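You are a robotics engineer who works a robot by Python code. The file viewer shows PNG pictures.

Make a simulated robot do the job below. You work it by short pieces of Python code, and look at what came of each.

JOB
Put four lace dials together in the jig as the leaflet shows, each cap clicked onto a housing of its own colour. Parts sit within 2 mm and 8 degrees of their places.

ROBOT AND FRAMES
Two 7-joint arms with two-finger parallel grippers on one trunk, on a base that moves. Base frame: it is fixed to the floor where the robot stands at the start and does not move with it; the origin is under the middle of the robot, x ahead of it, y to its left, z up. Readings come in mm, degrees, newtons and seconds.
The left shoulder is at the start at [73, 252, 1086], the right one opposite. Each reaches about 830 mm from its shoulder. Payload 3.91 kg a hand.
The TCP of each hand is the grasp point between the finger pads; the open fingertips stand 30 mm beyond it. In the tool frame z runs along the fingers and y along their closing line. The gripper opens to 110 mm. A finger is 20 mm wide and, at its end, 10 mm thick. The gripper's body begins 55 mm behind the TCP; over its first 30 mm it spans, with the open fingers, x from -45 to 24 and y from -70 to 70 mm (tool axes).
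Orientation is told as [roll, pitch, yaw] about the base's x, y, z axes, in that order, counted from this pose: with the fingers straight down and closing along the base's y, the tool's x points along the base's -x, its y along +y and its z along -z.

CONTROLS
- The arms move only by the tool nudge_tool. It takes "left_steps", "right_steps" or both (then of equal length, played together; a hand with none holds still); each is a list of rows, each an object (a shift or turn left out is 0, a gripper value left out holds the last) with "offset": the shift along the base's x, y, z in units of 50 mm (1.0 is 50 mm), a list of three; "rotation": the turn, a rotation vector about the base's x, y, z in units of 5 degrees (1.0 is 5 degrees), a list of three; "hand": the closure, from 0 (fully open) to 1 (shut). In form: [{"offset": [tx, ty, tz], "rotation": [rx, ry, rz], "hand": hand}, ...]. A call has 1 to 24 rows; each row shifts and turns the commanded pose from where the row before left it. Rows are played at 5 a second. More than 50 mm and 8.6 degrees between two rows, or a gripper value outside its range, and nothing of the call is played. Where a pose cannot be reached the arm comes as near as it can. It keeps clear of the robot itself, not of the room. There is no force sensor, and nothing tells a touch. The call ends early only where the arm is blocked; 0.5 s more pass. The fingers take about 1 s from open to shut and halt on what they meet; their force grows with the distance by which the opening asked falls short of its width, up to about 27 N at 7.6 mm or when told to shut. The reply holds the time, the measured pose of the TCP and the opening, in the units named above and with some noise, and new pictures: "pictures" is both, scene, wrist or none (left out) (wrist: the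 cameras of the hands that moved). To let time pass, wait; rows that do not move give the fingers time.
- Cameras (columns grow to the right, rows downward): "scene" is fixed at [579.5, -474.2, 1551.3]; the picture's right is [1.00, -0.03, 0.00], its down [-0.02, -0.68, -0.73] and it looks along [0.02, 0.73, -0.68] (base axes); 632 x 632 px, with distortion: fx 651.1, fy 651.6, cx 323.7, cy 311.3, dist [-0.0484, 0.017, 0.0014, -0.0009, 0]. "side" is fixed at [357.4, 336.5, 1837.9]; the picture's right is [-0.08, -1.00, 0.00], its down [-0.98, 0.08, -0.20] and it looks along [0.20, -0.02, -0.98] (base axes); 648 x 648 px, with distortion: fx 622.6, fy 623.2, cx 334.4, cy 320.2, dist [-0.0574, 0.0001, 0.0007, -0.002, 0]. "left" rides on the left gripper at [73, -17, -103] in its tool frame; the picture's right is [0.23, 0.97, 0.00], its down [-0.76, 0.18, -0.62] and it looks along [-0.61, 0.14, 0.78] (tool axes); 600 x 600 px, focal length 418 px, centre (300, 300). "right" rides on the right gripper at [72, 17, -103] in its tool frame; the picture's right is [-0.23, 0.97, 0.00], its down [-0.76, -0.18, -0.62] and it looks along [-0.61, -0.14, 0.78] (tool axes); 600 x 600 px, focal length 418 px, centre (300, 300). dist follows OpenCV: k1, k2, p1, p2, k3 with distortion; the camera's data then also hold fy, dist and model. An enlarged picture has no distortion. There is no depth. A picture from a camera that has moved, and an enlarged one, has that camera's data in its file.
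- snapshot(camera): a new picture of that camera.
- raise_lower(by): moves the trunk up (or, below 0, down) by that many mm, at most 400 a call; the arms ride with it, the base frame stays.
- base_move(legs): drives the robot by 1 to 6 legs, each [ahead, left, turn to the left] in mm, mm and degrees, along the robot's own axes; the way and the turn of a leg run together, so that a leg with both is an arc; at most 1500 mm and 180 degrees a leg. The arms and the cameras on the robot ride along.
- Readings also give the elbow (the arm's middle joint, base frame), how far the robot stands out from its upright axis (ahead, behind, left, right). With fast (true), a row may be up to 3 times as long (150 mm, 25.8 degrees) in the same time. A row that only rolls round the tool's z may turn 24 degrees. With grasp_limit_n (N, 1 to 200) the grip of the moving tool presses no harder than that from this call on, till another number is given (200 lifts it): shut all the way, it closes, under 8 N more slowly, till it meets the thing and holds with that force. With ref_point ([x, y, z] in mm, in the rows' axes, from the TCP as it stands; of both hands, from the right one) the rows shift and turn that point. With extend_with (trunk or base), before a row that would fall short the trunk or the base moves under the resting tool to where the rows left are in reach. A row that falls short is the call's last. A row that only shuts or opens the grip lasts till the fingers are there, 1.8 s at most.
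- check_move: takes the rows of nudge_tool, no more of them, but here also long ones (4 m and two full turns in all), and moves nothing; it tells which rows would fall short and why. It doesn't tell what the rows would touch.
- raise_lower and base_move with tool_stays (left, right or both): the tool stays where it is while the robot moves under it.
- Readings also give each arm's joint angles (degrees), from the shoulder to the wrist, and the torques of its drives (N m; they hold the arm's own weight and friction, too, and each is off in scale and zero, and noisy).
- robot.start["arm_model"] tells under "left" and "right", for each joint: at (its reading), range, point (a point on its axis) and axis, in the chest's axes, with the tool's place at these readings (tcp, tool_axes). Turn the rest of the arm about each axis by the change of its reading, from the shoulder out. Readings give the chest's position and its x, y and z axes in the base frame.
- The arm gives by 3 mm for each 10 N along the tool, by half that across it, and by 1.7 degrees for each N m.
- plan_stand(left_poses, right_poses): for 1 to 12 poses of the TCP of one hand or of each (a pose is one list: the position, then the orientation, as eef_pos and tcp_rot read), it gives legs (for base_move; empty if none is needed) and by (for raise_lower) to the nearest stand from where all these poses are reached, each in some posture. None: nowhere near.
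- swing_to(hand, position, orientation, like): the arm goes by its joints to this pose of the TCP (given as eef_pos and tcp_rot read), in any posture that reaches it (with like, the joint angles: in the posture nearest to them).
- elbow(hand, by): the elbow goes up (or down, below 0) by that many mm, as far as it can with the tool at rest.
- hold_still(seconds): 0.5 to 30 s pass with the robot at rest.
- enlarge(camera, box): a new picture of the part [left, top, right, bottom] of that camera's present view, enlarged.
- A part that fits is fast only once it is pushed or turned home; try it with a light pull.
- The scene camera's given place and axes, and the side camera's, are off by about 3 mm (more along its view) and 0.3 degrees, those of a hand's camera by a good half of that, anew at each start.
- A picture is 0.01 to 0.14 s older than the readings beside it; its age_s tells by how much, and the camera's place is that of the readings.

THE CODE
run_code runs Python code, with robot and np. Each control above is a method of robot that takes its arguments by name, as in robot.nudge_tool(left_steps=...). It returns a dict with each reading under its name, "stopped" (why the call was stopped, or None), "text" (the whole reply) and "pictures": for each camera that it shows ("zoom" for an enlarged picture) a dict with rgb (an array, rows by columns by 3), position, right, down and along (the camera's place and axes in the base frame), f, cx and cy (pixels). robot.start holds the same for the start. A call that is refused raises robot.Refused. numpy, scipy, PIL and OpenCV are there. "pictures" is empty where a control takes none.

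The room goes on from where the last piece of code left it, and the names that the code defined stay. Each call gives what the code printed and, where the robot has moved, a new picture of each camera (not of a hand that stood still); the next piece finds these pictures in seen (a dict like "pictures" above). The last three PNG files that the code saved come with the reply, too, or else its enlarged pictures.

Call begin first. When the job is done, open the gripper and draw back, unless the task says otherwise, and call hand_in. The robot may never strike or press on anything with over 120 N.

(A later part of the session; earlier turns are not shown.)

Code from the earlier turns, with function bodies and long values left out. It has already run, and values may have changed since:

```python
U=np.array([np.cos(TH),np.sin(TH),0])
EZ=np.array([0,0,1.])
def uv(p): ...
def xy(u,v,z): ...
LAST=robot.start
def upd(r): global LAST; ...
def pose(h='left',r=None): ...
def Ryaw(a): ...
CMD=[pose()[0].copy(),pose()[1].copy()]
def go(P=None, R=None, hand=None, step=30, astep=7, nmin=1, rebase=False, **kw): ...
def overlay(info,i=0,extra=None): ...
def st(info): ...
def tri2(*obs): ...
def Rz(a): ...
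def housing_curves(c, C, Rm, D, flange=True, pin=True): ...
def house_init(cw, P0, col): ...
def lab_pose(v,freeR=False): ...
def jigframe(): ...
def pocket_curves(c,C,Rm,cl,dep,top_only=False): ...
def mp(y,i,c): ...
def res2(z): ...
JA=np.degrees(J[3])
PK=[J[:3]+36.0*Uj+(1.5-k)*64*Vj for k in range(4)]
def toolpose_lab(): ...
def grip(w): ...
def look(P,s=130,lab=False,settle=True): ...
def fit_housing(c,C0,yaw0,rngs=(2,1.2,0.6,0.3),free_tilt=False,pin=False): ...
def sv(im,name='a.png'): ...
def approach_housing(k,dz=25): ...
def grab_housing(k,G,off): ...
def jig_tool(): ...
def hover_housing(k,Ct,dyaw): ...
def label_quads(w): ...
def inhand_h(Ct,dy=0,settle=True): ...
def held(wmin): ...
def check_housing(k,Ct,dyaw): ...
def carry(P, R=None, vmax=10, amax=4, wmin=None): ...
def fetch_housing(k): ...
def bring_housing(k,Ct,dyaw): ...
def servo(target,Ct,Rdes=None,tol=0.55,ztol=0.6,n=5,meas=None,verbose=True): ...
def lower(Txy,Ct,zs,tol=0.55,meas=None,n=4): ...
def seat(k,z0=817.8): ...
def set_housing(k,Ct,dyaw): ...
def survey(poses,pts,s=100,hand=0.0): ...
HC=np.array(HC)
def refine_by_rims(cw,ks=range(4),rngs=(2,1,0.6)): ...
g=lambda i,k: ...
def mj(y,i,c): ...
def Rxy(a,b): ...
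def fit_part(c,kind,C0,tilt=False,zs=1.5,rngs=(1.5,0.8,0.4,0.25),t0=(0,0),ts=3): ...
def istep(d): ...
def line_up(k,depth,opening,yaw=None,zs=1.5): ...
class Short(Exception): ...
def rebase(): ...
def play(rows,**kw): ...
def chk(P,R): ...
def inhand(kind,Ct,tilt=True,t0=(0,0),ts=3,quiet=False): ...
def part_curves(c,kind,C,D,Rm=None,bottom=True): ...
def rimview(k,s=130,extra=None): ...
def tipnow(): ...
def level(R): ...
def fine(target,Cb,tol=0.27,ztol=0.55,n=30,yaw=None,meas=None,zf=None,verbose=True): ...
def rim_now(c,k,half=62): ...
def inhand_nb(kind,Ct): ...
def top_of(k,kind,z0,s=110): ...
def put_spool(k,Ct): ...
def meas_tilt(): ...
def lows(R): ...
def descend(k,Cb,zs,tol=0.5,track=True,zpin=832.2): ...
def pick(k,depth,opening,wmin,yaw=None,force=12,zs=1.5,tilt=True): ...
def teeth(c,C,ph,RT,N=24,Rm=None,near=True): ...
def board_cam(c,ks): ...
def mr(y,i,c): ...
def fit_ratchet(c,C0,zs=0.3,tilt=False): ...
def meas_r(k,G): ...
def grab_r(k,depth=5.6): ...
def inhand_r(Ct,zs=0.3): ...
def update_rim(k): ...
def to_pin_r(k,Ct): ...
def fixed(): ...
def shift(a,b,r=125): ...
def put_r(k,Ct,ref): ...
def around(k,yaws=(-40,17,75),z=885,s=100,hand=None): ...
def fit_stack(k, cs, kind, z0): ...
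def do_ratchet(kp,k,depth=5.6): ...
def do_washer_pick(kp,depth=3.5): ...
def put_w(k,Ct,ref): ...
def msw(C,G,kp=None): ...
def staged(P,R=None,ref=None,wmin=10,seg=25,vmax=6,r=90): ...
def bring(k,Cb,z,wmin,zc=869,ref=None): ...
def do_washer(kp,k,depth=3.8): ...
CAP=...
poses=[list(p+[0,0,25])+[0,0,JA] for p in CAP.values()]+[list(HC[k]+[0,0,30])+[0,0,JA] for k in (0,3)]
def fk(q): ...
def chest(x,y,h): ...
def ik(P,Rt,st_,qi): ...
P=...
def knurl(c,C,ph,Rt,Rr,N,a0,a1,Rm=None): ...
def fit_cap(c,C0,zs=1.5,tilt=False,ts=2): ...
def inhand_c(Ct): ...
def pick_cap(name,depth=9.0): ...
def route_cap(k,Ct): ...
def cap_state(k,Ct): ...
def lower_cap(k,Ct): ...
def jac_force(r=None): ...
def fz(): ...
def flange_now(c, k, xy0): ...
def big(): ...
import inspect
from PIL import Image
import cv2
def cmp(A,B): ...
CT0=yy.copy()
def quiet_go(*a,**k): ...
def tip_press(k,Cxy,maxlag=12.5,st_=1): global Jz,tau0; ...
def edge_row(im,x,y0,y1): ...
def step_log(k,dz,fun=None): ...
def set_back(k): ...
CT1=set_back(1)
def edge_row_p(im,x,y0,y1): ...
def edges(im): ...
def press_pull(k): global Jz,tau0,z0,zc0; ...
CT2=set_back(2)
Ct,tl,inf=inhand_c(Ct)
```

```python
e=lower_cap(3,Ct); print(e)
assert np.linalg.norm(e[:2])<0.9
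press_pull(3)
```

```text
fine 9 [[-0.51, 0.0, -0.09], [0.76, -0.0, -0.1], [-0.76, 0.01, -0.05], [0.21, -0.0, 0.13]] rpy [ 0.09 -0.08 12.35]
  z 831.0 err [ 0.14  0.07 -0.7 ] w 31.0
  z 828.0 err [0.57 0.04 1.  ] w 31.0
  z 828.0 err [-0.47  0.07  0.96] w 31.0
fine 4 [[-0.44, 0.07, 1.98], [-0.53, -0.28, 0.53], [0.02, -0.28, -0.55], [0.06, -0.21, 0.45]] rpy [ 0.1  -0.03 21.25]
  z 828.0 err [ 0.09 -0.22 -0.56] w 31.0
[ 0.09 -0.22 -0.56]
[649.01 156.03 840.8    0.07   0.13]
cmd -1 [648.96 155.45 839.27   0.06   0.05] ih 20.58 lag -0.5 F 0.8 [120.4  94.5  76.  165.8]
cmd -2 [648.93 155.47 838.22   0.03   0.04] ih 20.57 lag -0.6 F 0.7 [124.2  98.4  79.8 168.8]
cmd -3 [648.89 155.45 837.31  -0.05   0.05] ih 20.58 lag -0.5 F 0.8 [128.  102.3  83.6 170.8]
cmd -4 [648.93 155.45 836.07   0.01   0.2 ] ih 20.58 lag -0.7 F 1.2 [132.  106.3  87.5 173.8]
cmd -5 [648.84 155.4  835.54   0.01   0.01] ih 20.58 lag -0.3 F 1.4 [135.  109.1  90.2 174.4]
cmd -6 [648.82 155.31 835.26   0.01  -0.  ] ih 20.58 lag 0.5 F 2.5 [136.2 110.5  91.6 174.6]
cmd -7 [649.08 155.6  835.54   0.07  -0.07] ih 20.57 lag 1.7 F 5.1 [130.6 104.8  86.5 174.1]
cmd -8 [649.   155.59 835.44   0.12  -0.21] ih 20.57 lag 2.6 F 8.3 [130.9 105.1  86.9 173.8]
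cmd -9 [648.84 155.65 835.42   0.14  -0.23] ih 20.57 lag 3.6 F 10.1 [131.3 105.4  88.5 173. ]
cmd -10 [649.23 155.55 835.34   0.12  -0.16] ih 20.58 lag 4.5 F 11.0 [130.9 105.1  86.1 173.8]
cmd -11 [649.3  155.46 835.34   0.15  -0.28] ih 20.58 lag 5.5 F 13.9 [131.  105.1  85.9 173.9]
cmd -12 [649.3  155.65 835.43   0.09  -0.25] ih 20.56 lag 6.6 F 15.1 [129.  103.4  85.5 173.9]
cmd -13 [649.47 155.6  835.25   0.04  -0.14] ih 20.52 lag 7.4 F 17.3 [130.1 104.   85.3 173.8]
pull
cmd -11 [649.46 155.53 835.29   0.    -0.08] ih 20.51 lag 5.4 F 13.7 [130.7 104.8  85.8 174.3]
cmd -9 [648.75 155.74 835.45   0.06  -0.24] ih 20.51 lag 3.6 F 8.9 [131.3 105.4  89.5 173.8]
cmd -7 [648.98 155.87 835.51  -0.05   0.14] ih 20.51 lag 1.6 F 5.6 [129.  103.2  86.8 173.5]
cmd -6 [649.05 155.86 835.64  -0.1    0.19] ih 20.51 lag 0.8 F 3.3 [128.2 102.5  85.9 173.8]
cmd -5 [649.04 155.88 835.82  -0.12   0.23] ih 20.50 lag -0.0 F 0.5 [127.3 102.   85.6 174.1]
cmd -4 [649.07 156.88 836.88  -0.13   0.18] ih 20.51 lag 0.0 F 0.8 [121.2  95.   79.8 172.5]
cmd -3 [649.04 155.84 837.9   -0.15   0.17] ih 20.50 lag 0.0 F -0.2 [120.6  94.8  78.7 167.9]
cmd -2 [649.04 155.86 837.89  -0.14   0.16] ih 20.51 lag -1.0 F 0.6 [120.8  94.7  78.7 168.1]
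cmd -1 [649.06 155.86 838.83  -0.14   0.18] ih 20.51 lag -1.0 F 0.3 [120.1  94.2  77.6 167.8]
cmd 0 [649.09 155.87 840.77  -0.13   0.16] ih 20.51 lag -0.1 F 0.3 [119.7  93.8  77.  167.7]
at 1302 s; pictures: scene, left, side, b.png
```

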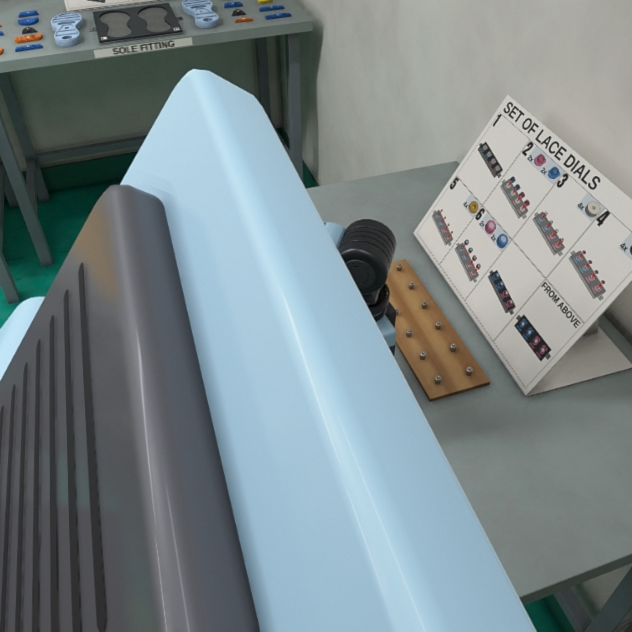

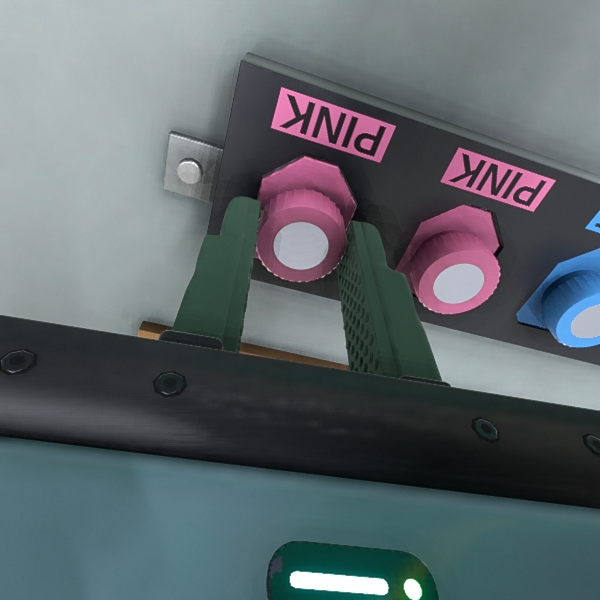

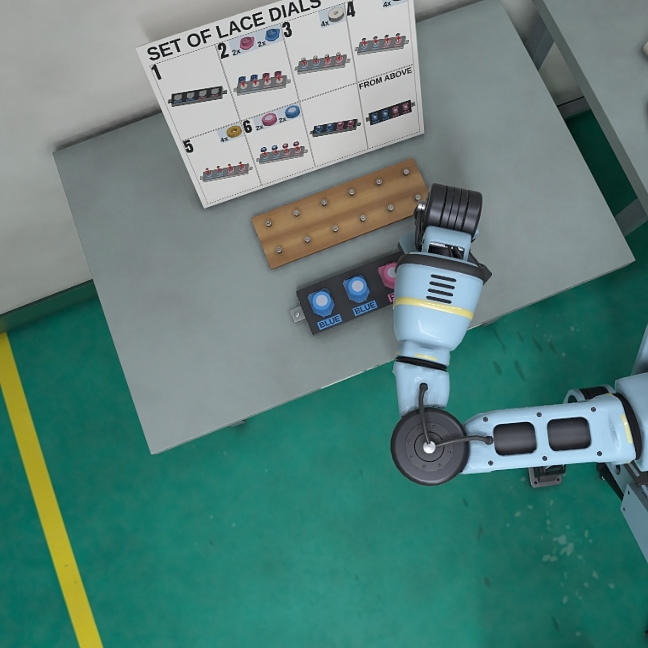

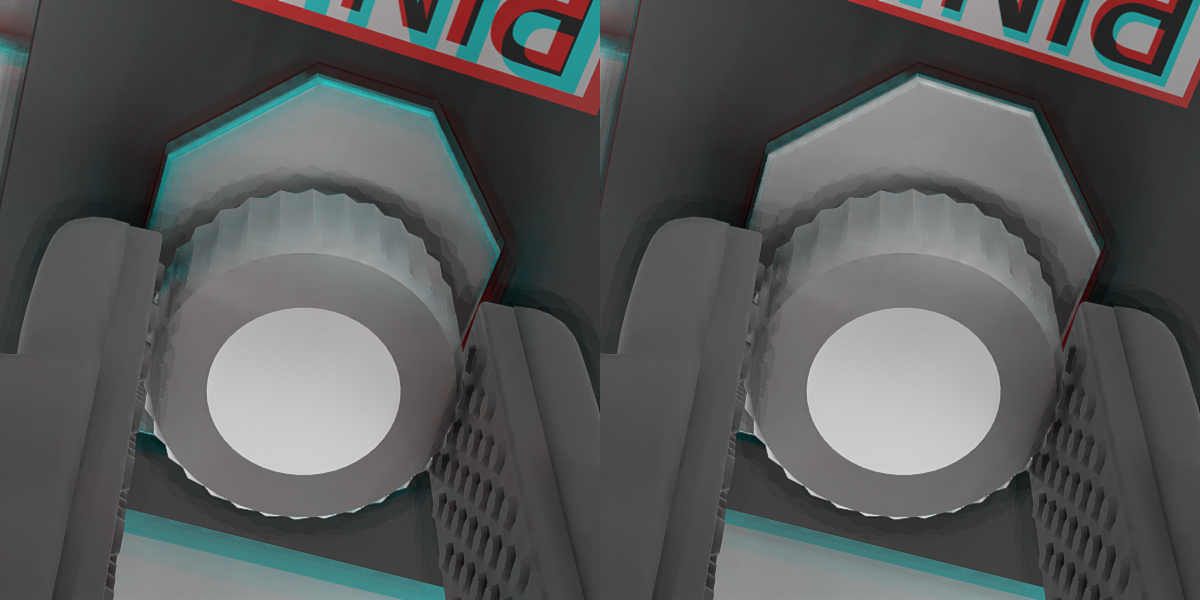

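```python
CT3=set_back(3)
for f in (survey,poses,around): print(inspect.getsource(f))
print(PK)
```

```text
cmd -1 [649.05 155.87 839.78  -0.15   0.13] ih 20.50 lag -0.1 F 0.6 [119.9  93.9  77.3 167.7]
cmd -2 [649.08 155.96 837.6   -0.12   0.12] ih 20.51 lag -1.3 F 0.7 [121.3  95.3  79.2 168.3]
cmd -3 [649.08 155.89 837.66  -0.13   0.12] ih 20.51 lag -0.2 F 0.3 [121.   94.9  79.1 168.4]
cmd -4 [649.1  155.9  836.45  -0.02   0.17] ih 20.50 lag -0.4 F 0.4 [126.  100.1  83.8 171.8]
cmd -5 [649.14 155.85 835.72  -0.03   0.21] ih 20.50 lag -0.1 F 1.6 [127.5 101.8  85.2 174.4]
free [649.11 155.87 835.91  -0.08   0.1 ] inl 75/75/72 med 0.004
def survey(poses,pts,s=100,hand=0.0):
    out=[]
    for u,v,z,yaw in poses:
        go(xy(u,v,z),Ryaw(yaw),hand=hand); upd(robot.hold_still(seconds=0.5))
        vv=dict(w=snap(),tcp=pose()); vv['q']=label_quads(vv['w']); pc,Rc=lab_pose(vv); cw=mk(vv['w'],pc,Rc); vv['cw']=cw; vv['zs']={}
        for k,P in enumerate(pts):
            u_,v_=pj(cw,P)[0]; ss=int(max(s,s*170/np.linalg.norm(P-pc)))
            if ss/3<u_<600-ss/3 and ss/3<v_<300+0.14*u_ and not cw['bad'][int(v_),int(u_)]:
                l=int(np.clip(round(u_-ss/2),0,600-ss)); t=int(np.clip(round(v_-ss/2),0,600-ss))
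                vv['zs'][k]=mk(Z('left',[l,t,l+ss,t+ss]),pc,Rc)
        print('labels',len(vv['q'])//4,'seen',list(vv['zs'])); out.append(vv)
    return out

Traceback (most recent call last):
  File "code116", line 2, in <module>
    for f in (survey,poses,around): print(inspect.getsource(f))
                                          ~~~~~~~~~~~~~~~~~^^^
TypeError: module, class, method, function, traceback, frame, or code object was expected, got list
at 1311 s; pictures: scene, left, side, a.png
```

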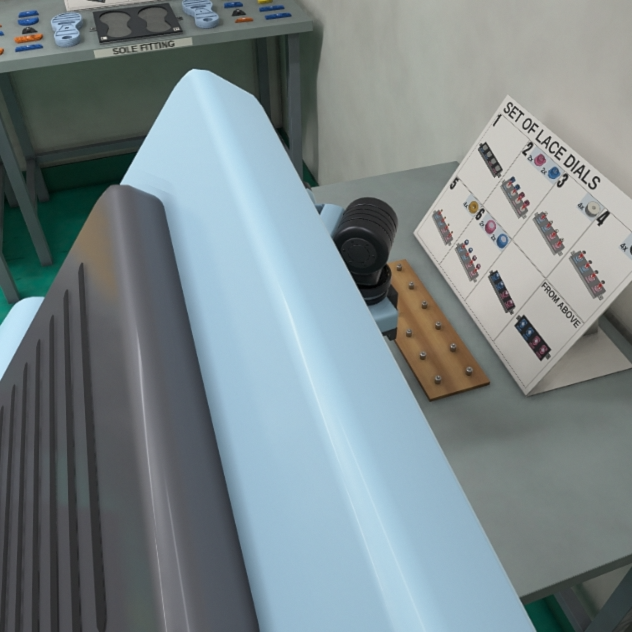

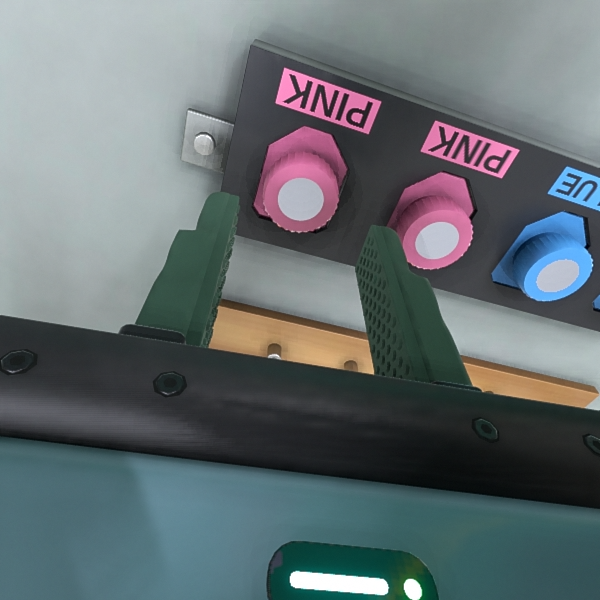

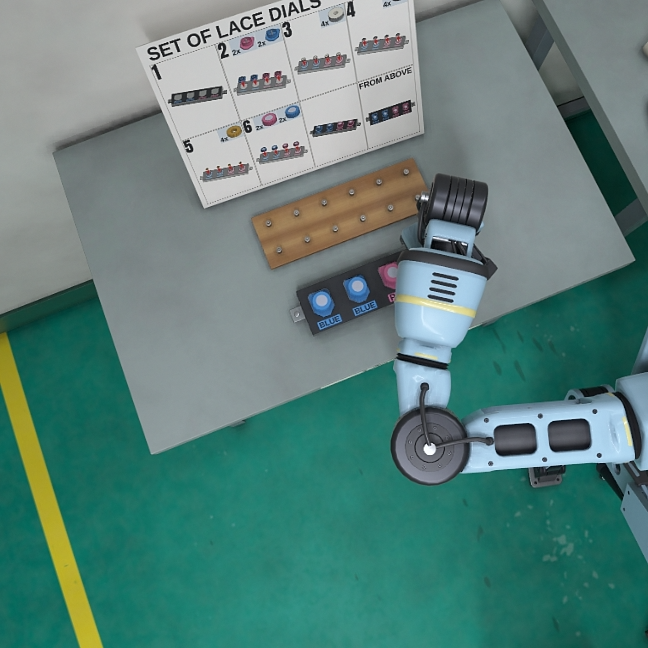

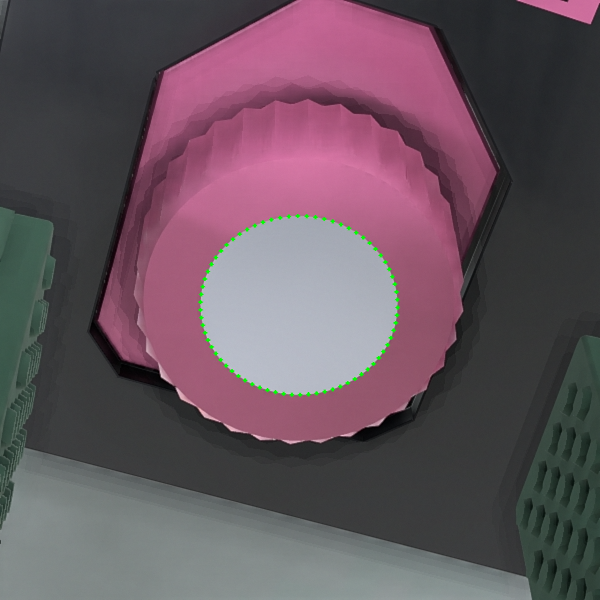

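```python
print('PK',PK)
u0=uv(HC[0])[0]; vs=[uv(h)[1] for h in HC]; print(u0,vs)
pts=[np.r_[h[:2],832] for h in HC]
go(np.r_[CMD[0][:2],900],step=10); rebase()
V=survey([(u0,vs[3]+10,895,JA),(u0,(vs[2]+vs[3])/2+10,895,JA),(u0,(vs[1]+vs[2])/2,895,JA),(u0,(vs[0]+vs[1])/2,895,JA),(u0,vs[0],895,JA)],pts,s=140,hand=0.0)
tiles=[]
for k,CT in enumerate([CT0,CT1,CT2,CT3]):
    res=[]; best=None
    for vv in V:
        if k in vv['zs']:
            yy,inf=fit_cap(vv['zs'][k],np.r_[CT[:2],835.9],tilt=True,zs=3)
            if inf['inl']>60:
                res.append(yy); d=np.linalg.norm(vv['cw']['position']-pts[k]) if 'position' in vv['cw'] else 0
                if best is None or d<best[0]: best=(d,vv['zs'][k]['rgb'])
    res=np.array(res); m=np.median(res,0); print(k,len(res),m,'sd',res.std(0),'off pocket',m[:2]-np.array(PK[k])[:2])
    tiles.append(cv2.resize(best[1],(400,400)))
sv(np.hstack(tiles),'a.png'); sv(V[2]['w']['rgb'],'b.png')
```

```text
PK [array([593.57, 340.08, 819.13]), array([612.19, 278.85, 819.13]), array([630.82, 217.63, 819.13]), array([649.44, 156.4 , 819.13])]
668.1245895640262 [np.float64(148.22850894896246), np.float64(84.3019943550082), np.float64(19.60958876724724), np.float64(-44.223327902596836)]
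labels 2 seen [1, 2, 3]
labels 3 seen [1, 2, 3]
labels 3 seen [0, 1, 2, 3]
labels 1 seen [0, 1, 2]
labels 2 seen [0, 1]
0 3 [593.04 339.95 836.03  -0.02   0.14] sd [0.04 0.06 0.18 0.04 0.01] off pocket [-0.53 -0.13]
1 4 [612.7  278.32 835.89  -0.03   0.05] sd [0.02 0.08 0.16 0.03 0.07] off pocket [ 0.51 -0.54]
2 4 [631.24 217.06 835.87  -0.05   0.11] sd [0.03 0.05 0.11 0.02 0.04] off pocket [ 0.42 -0.57]
3 3 [649.14 155.86 835.8   -0.08   0.12] sd [0.03 0.05 0.09 0.02 0.02] off pocket [-0.31 -0.54]
at 1319 s; pictures: scene, left, side, a.png, b.png
```

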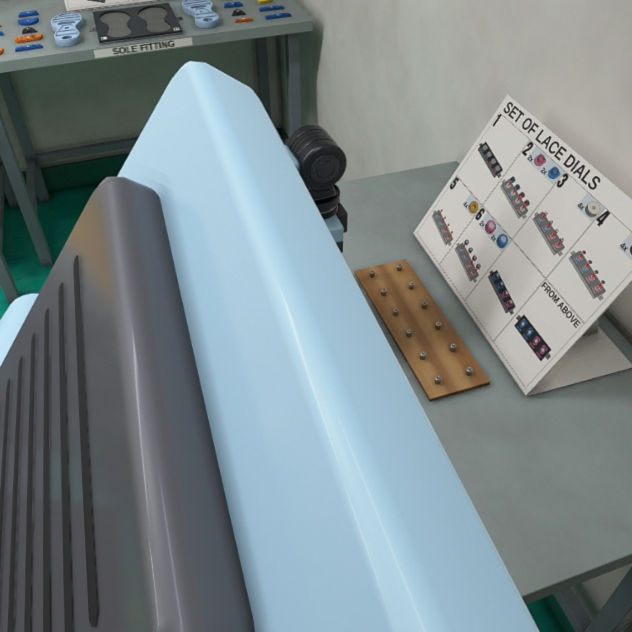

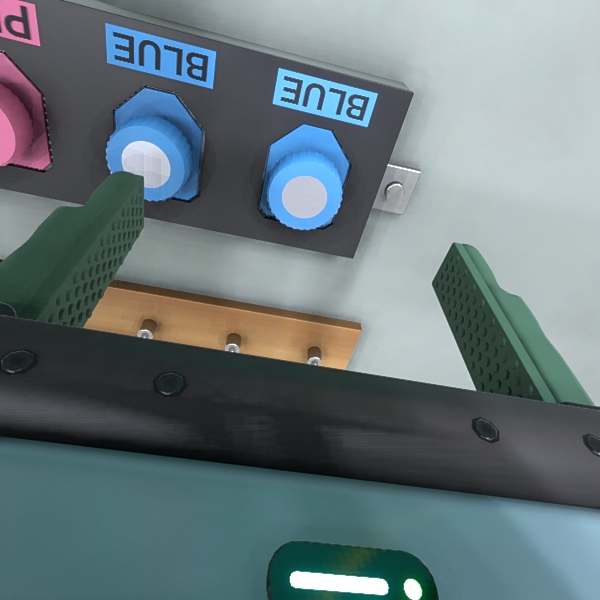

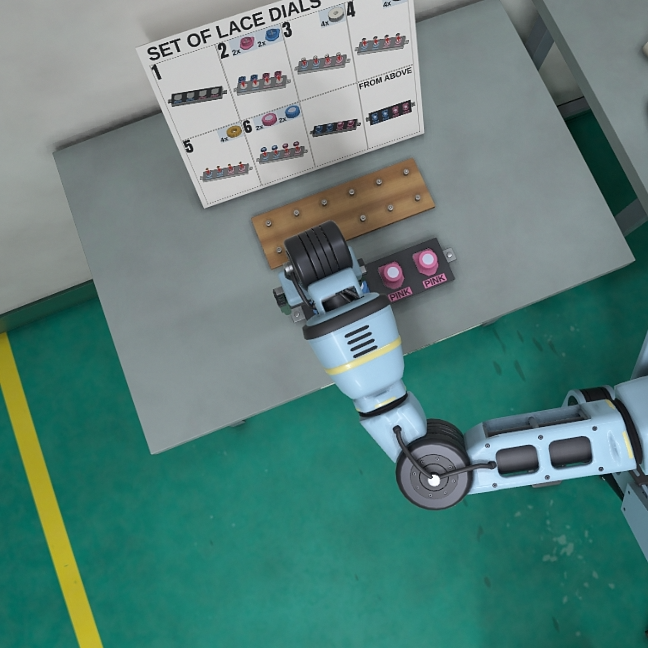

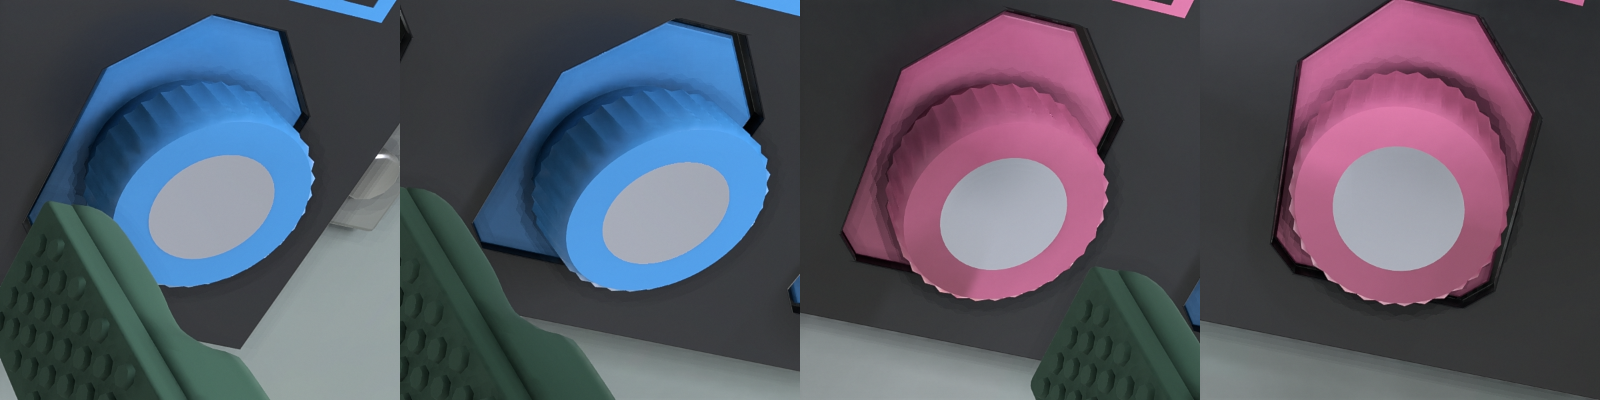

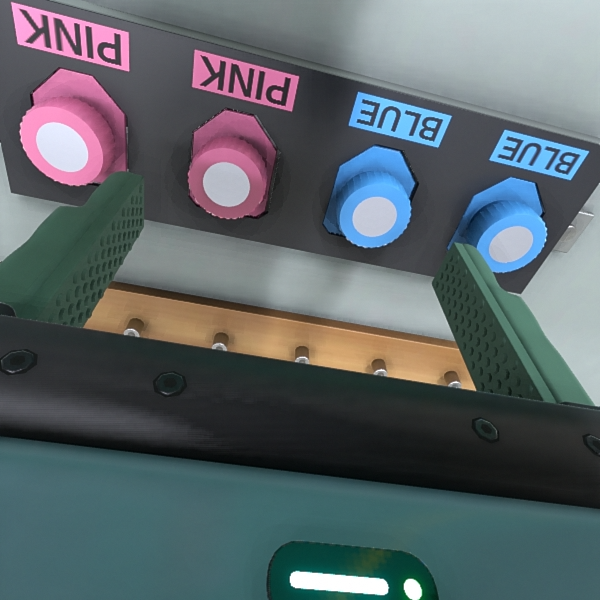

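```python
go(np.r_[CMD[0][:2],950],step=15,hand=0.0)
P=xy(520,190,965); t=chk(P,Ryaw(JA)); print(t)
if 'every row' in t: go(P,Ryaw(JA),step=20)
r=upd(robot.hold_still(seconds=2)); print(pose()[0],LAST['left_gripper_width'],LAST['right_gripper_width'])
Image.fromarray(robot.enlarge(camera='side',box=[270,170,480,380])['pictures']['zoom']['rgb']).save('a.png')
```

```text
Traceback (most recent call last):
  File "code118", line 2, in <module>
    P=xy(520,190,965); t=chk(P,Ryaw(JA)); print(t)
  File "code7", line 4, in xy
    def xy(u,v,z): return u*U+v*V+z*EZ
                          ~~~^~~~
ValueError: operands could not be broadcast together with shapes (3,) (950,)
at 1320 s; pictures: scene, left, side
```

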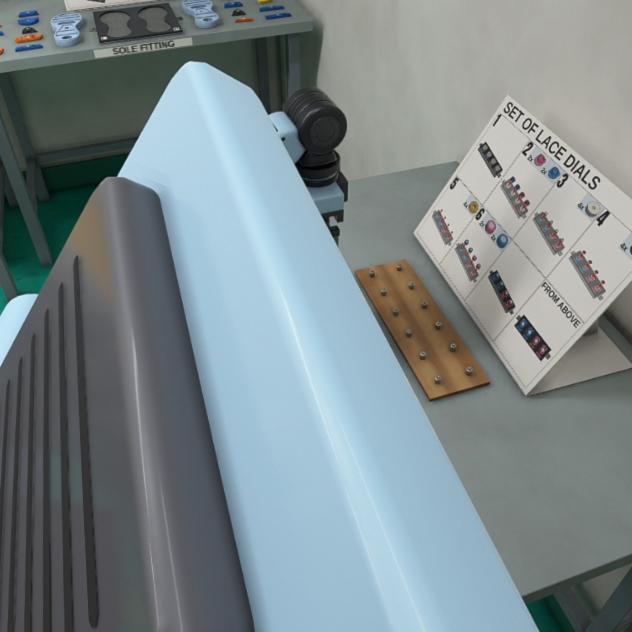

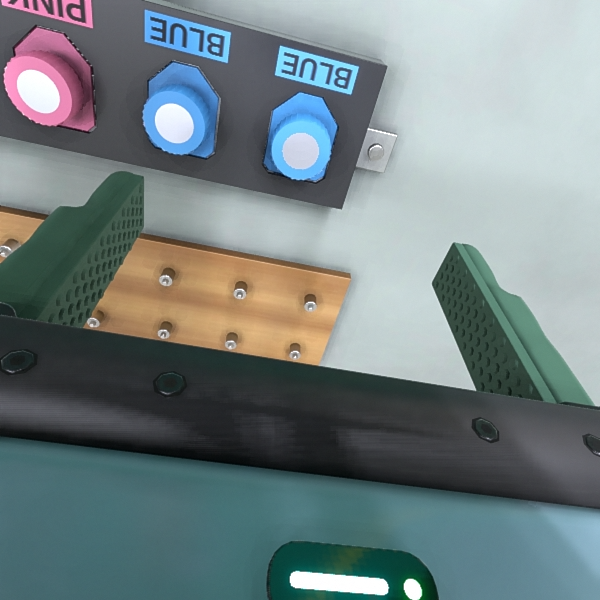

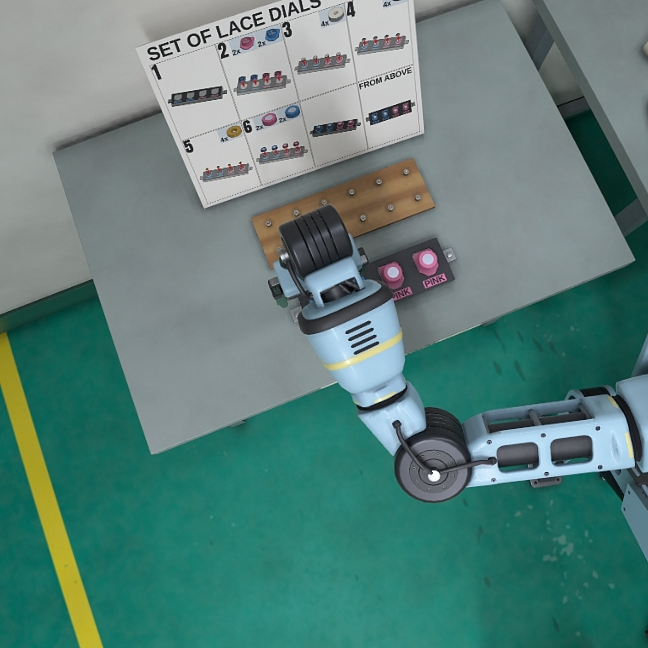

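```python
SURV=V; V=np.cross(EZ,U); print(U,V,uv(CMD[0]))
P=xy(520,170,960); t=chk(P,Ryaw(JA)); print(P,t)
if 'every row' in t: go(P,Ryaw(JA),step=20)
r=upd(robot.hold_still(seconds=2)); print(pose()[0],LAST['left_gripper_width'],LAST.get('right_gripper_width'))
Image.fromarray(robot.enlarge(camera='side',box=[270,170,480,380])['pictures']['zoom']['rgb']).save('a.png')
```

```text
[0.95 0.3  0.  ] [-0.3   0.95  0.  ] [668.12 148.23 950.  ]
[445.92 316.94 960.  ] every row is in reach
[446.1 317.5 959.7] 109.8 110.0
at 1324 s; pictures: scene, left, side, a.png
```

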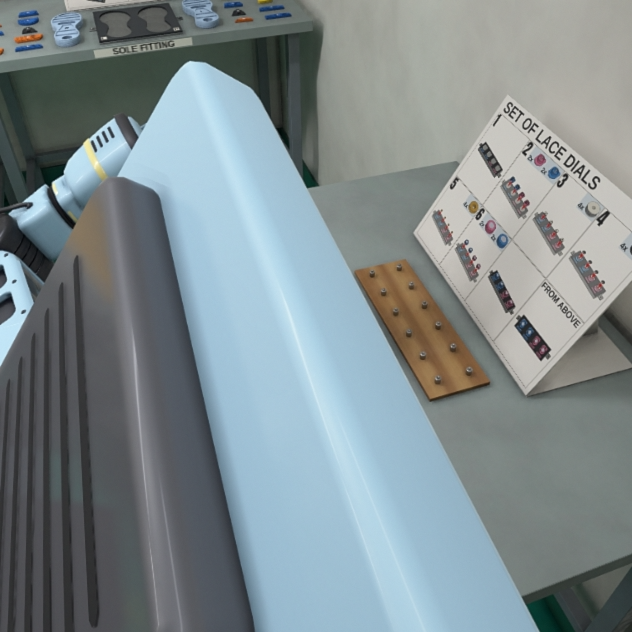

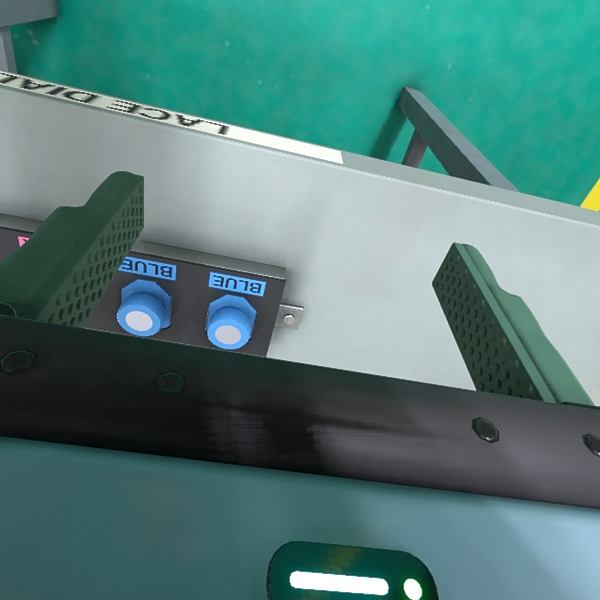

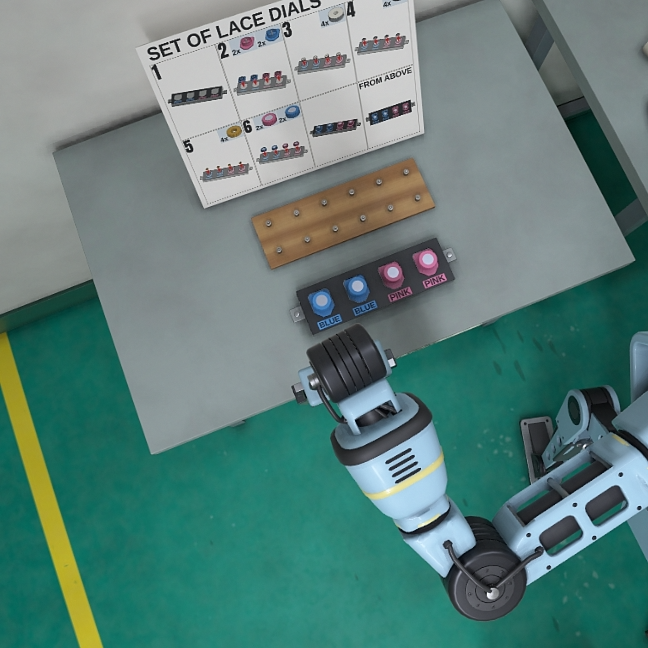

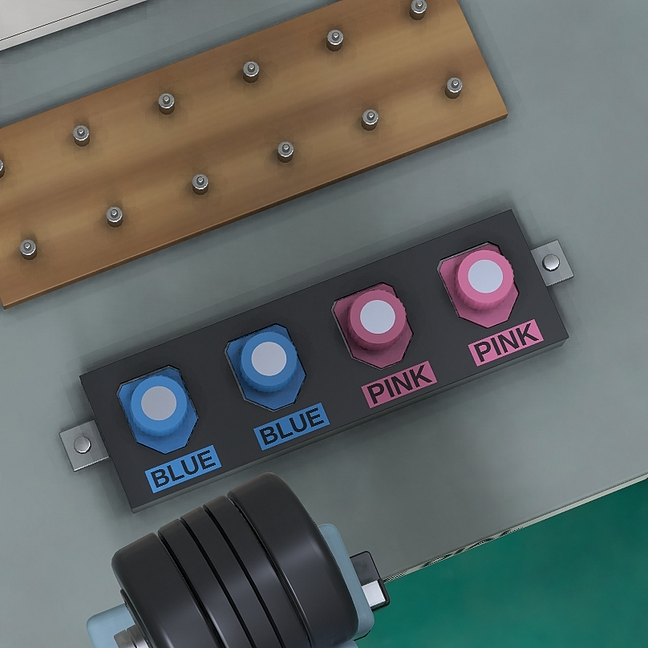

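Request:
hand_in()

```text
Handed in.
```

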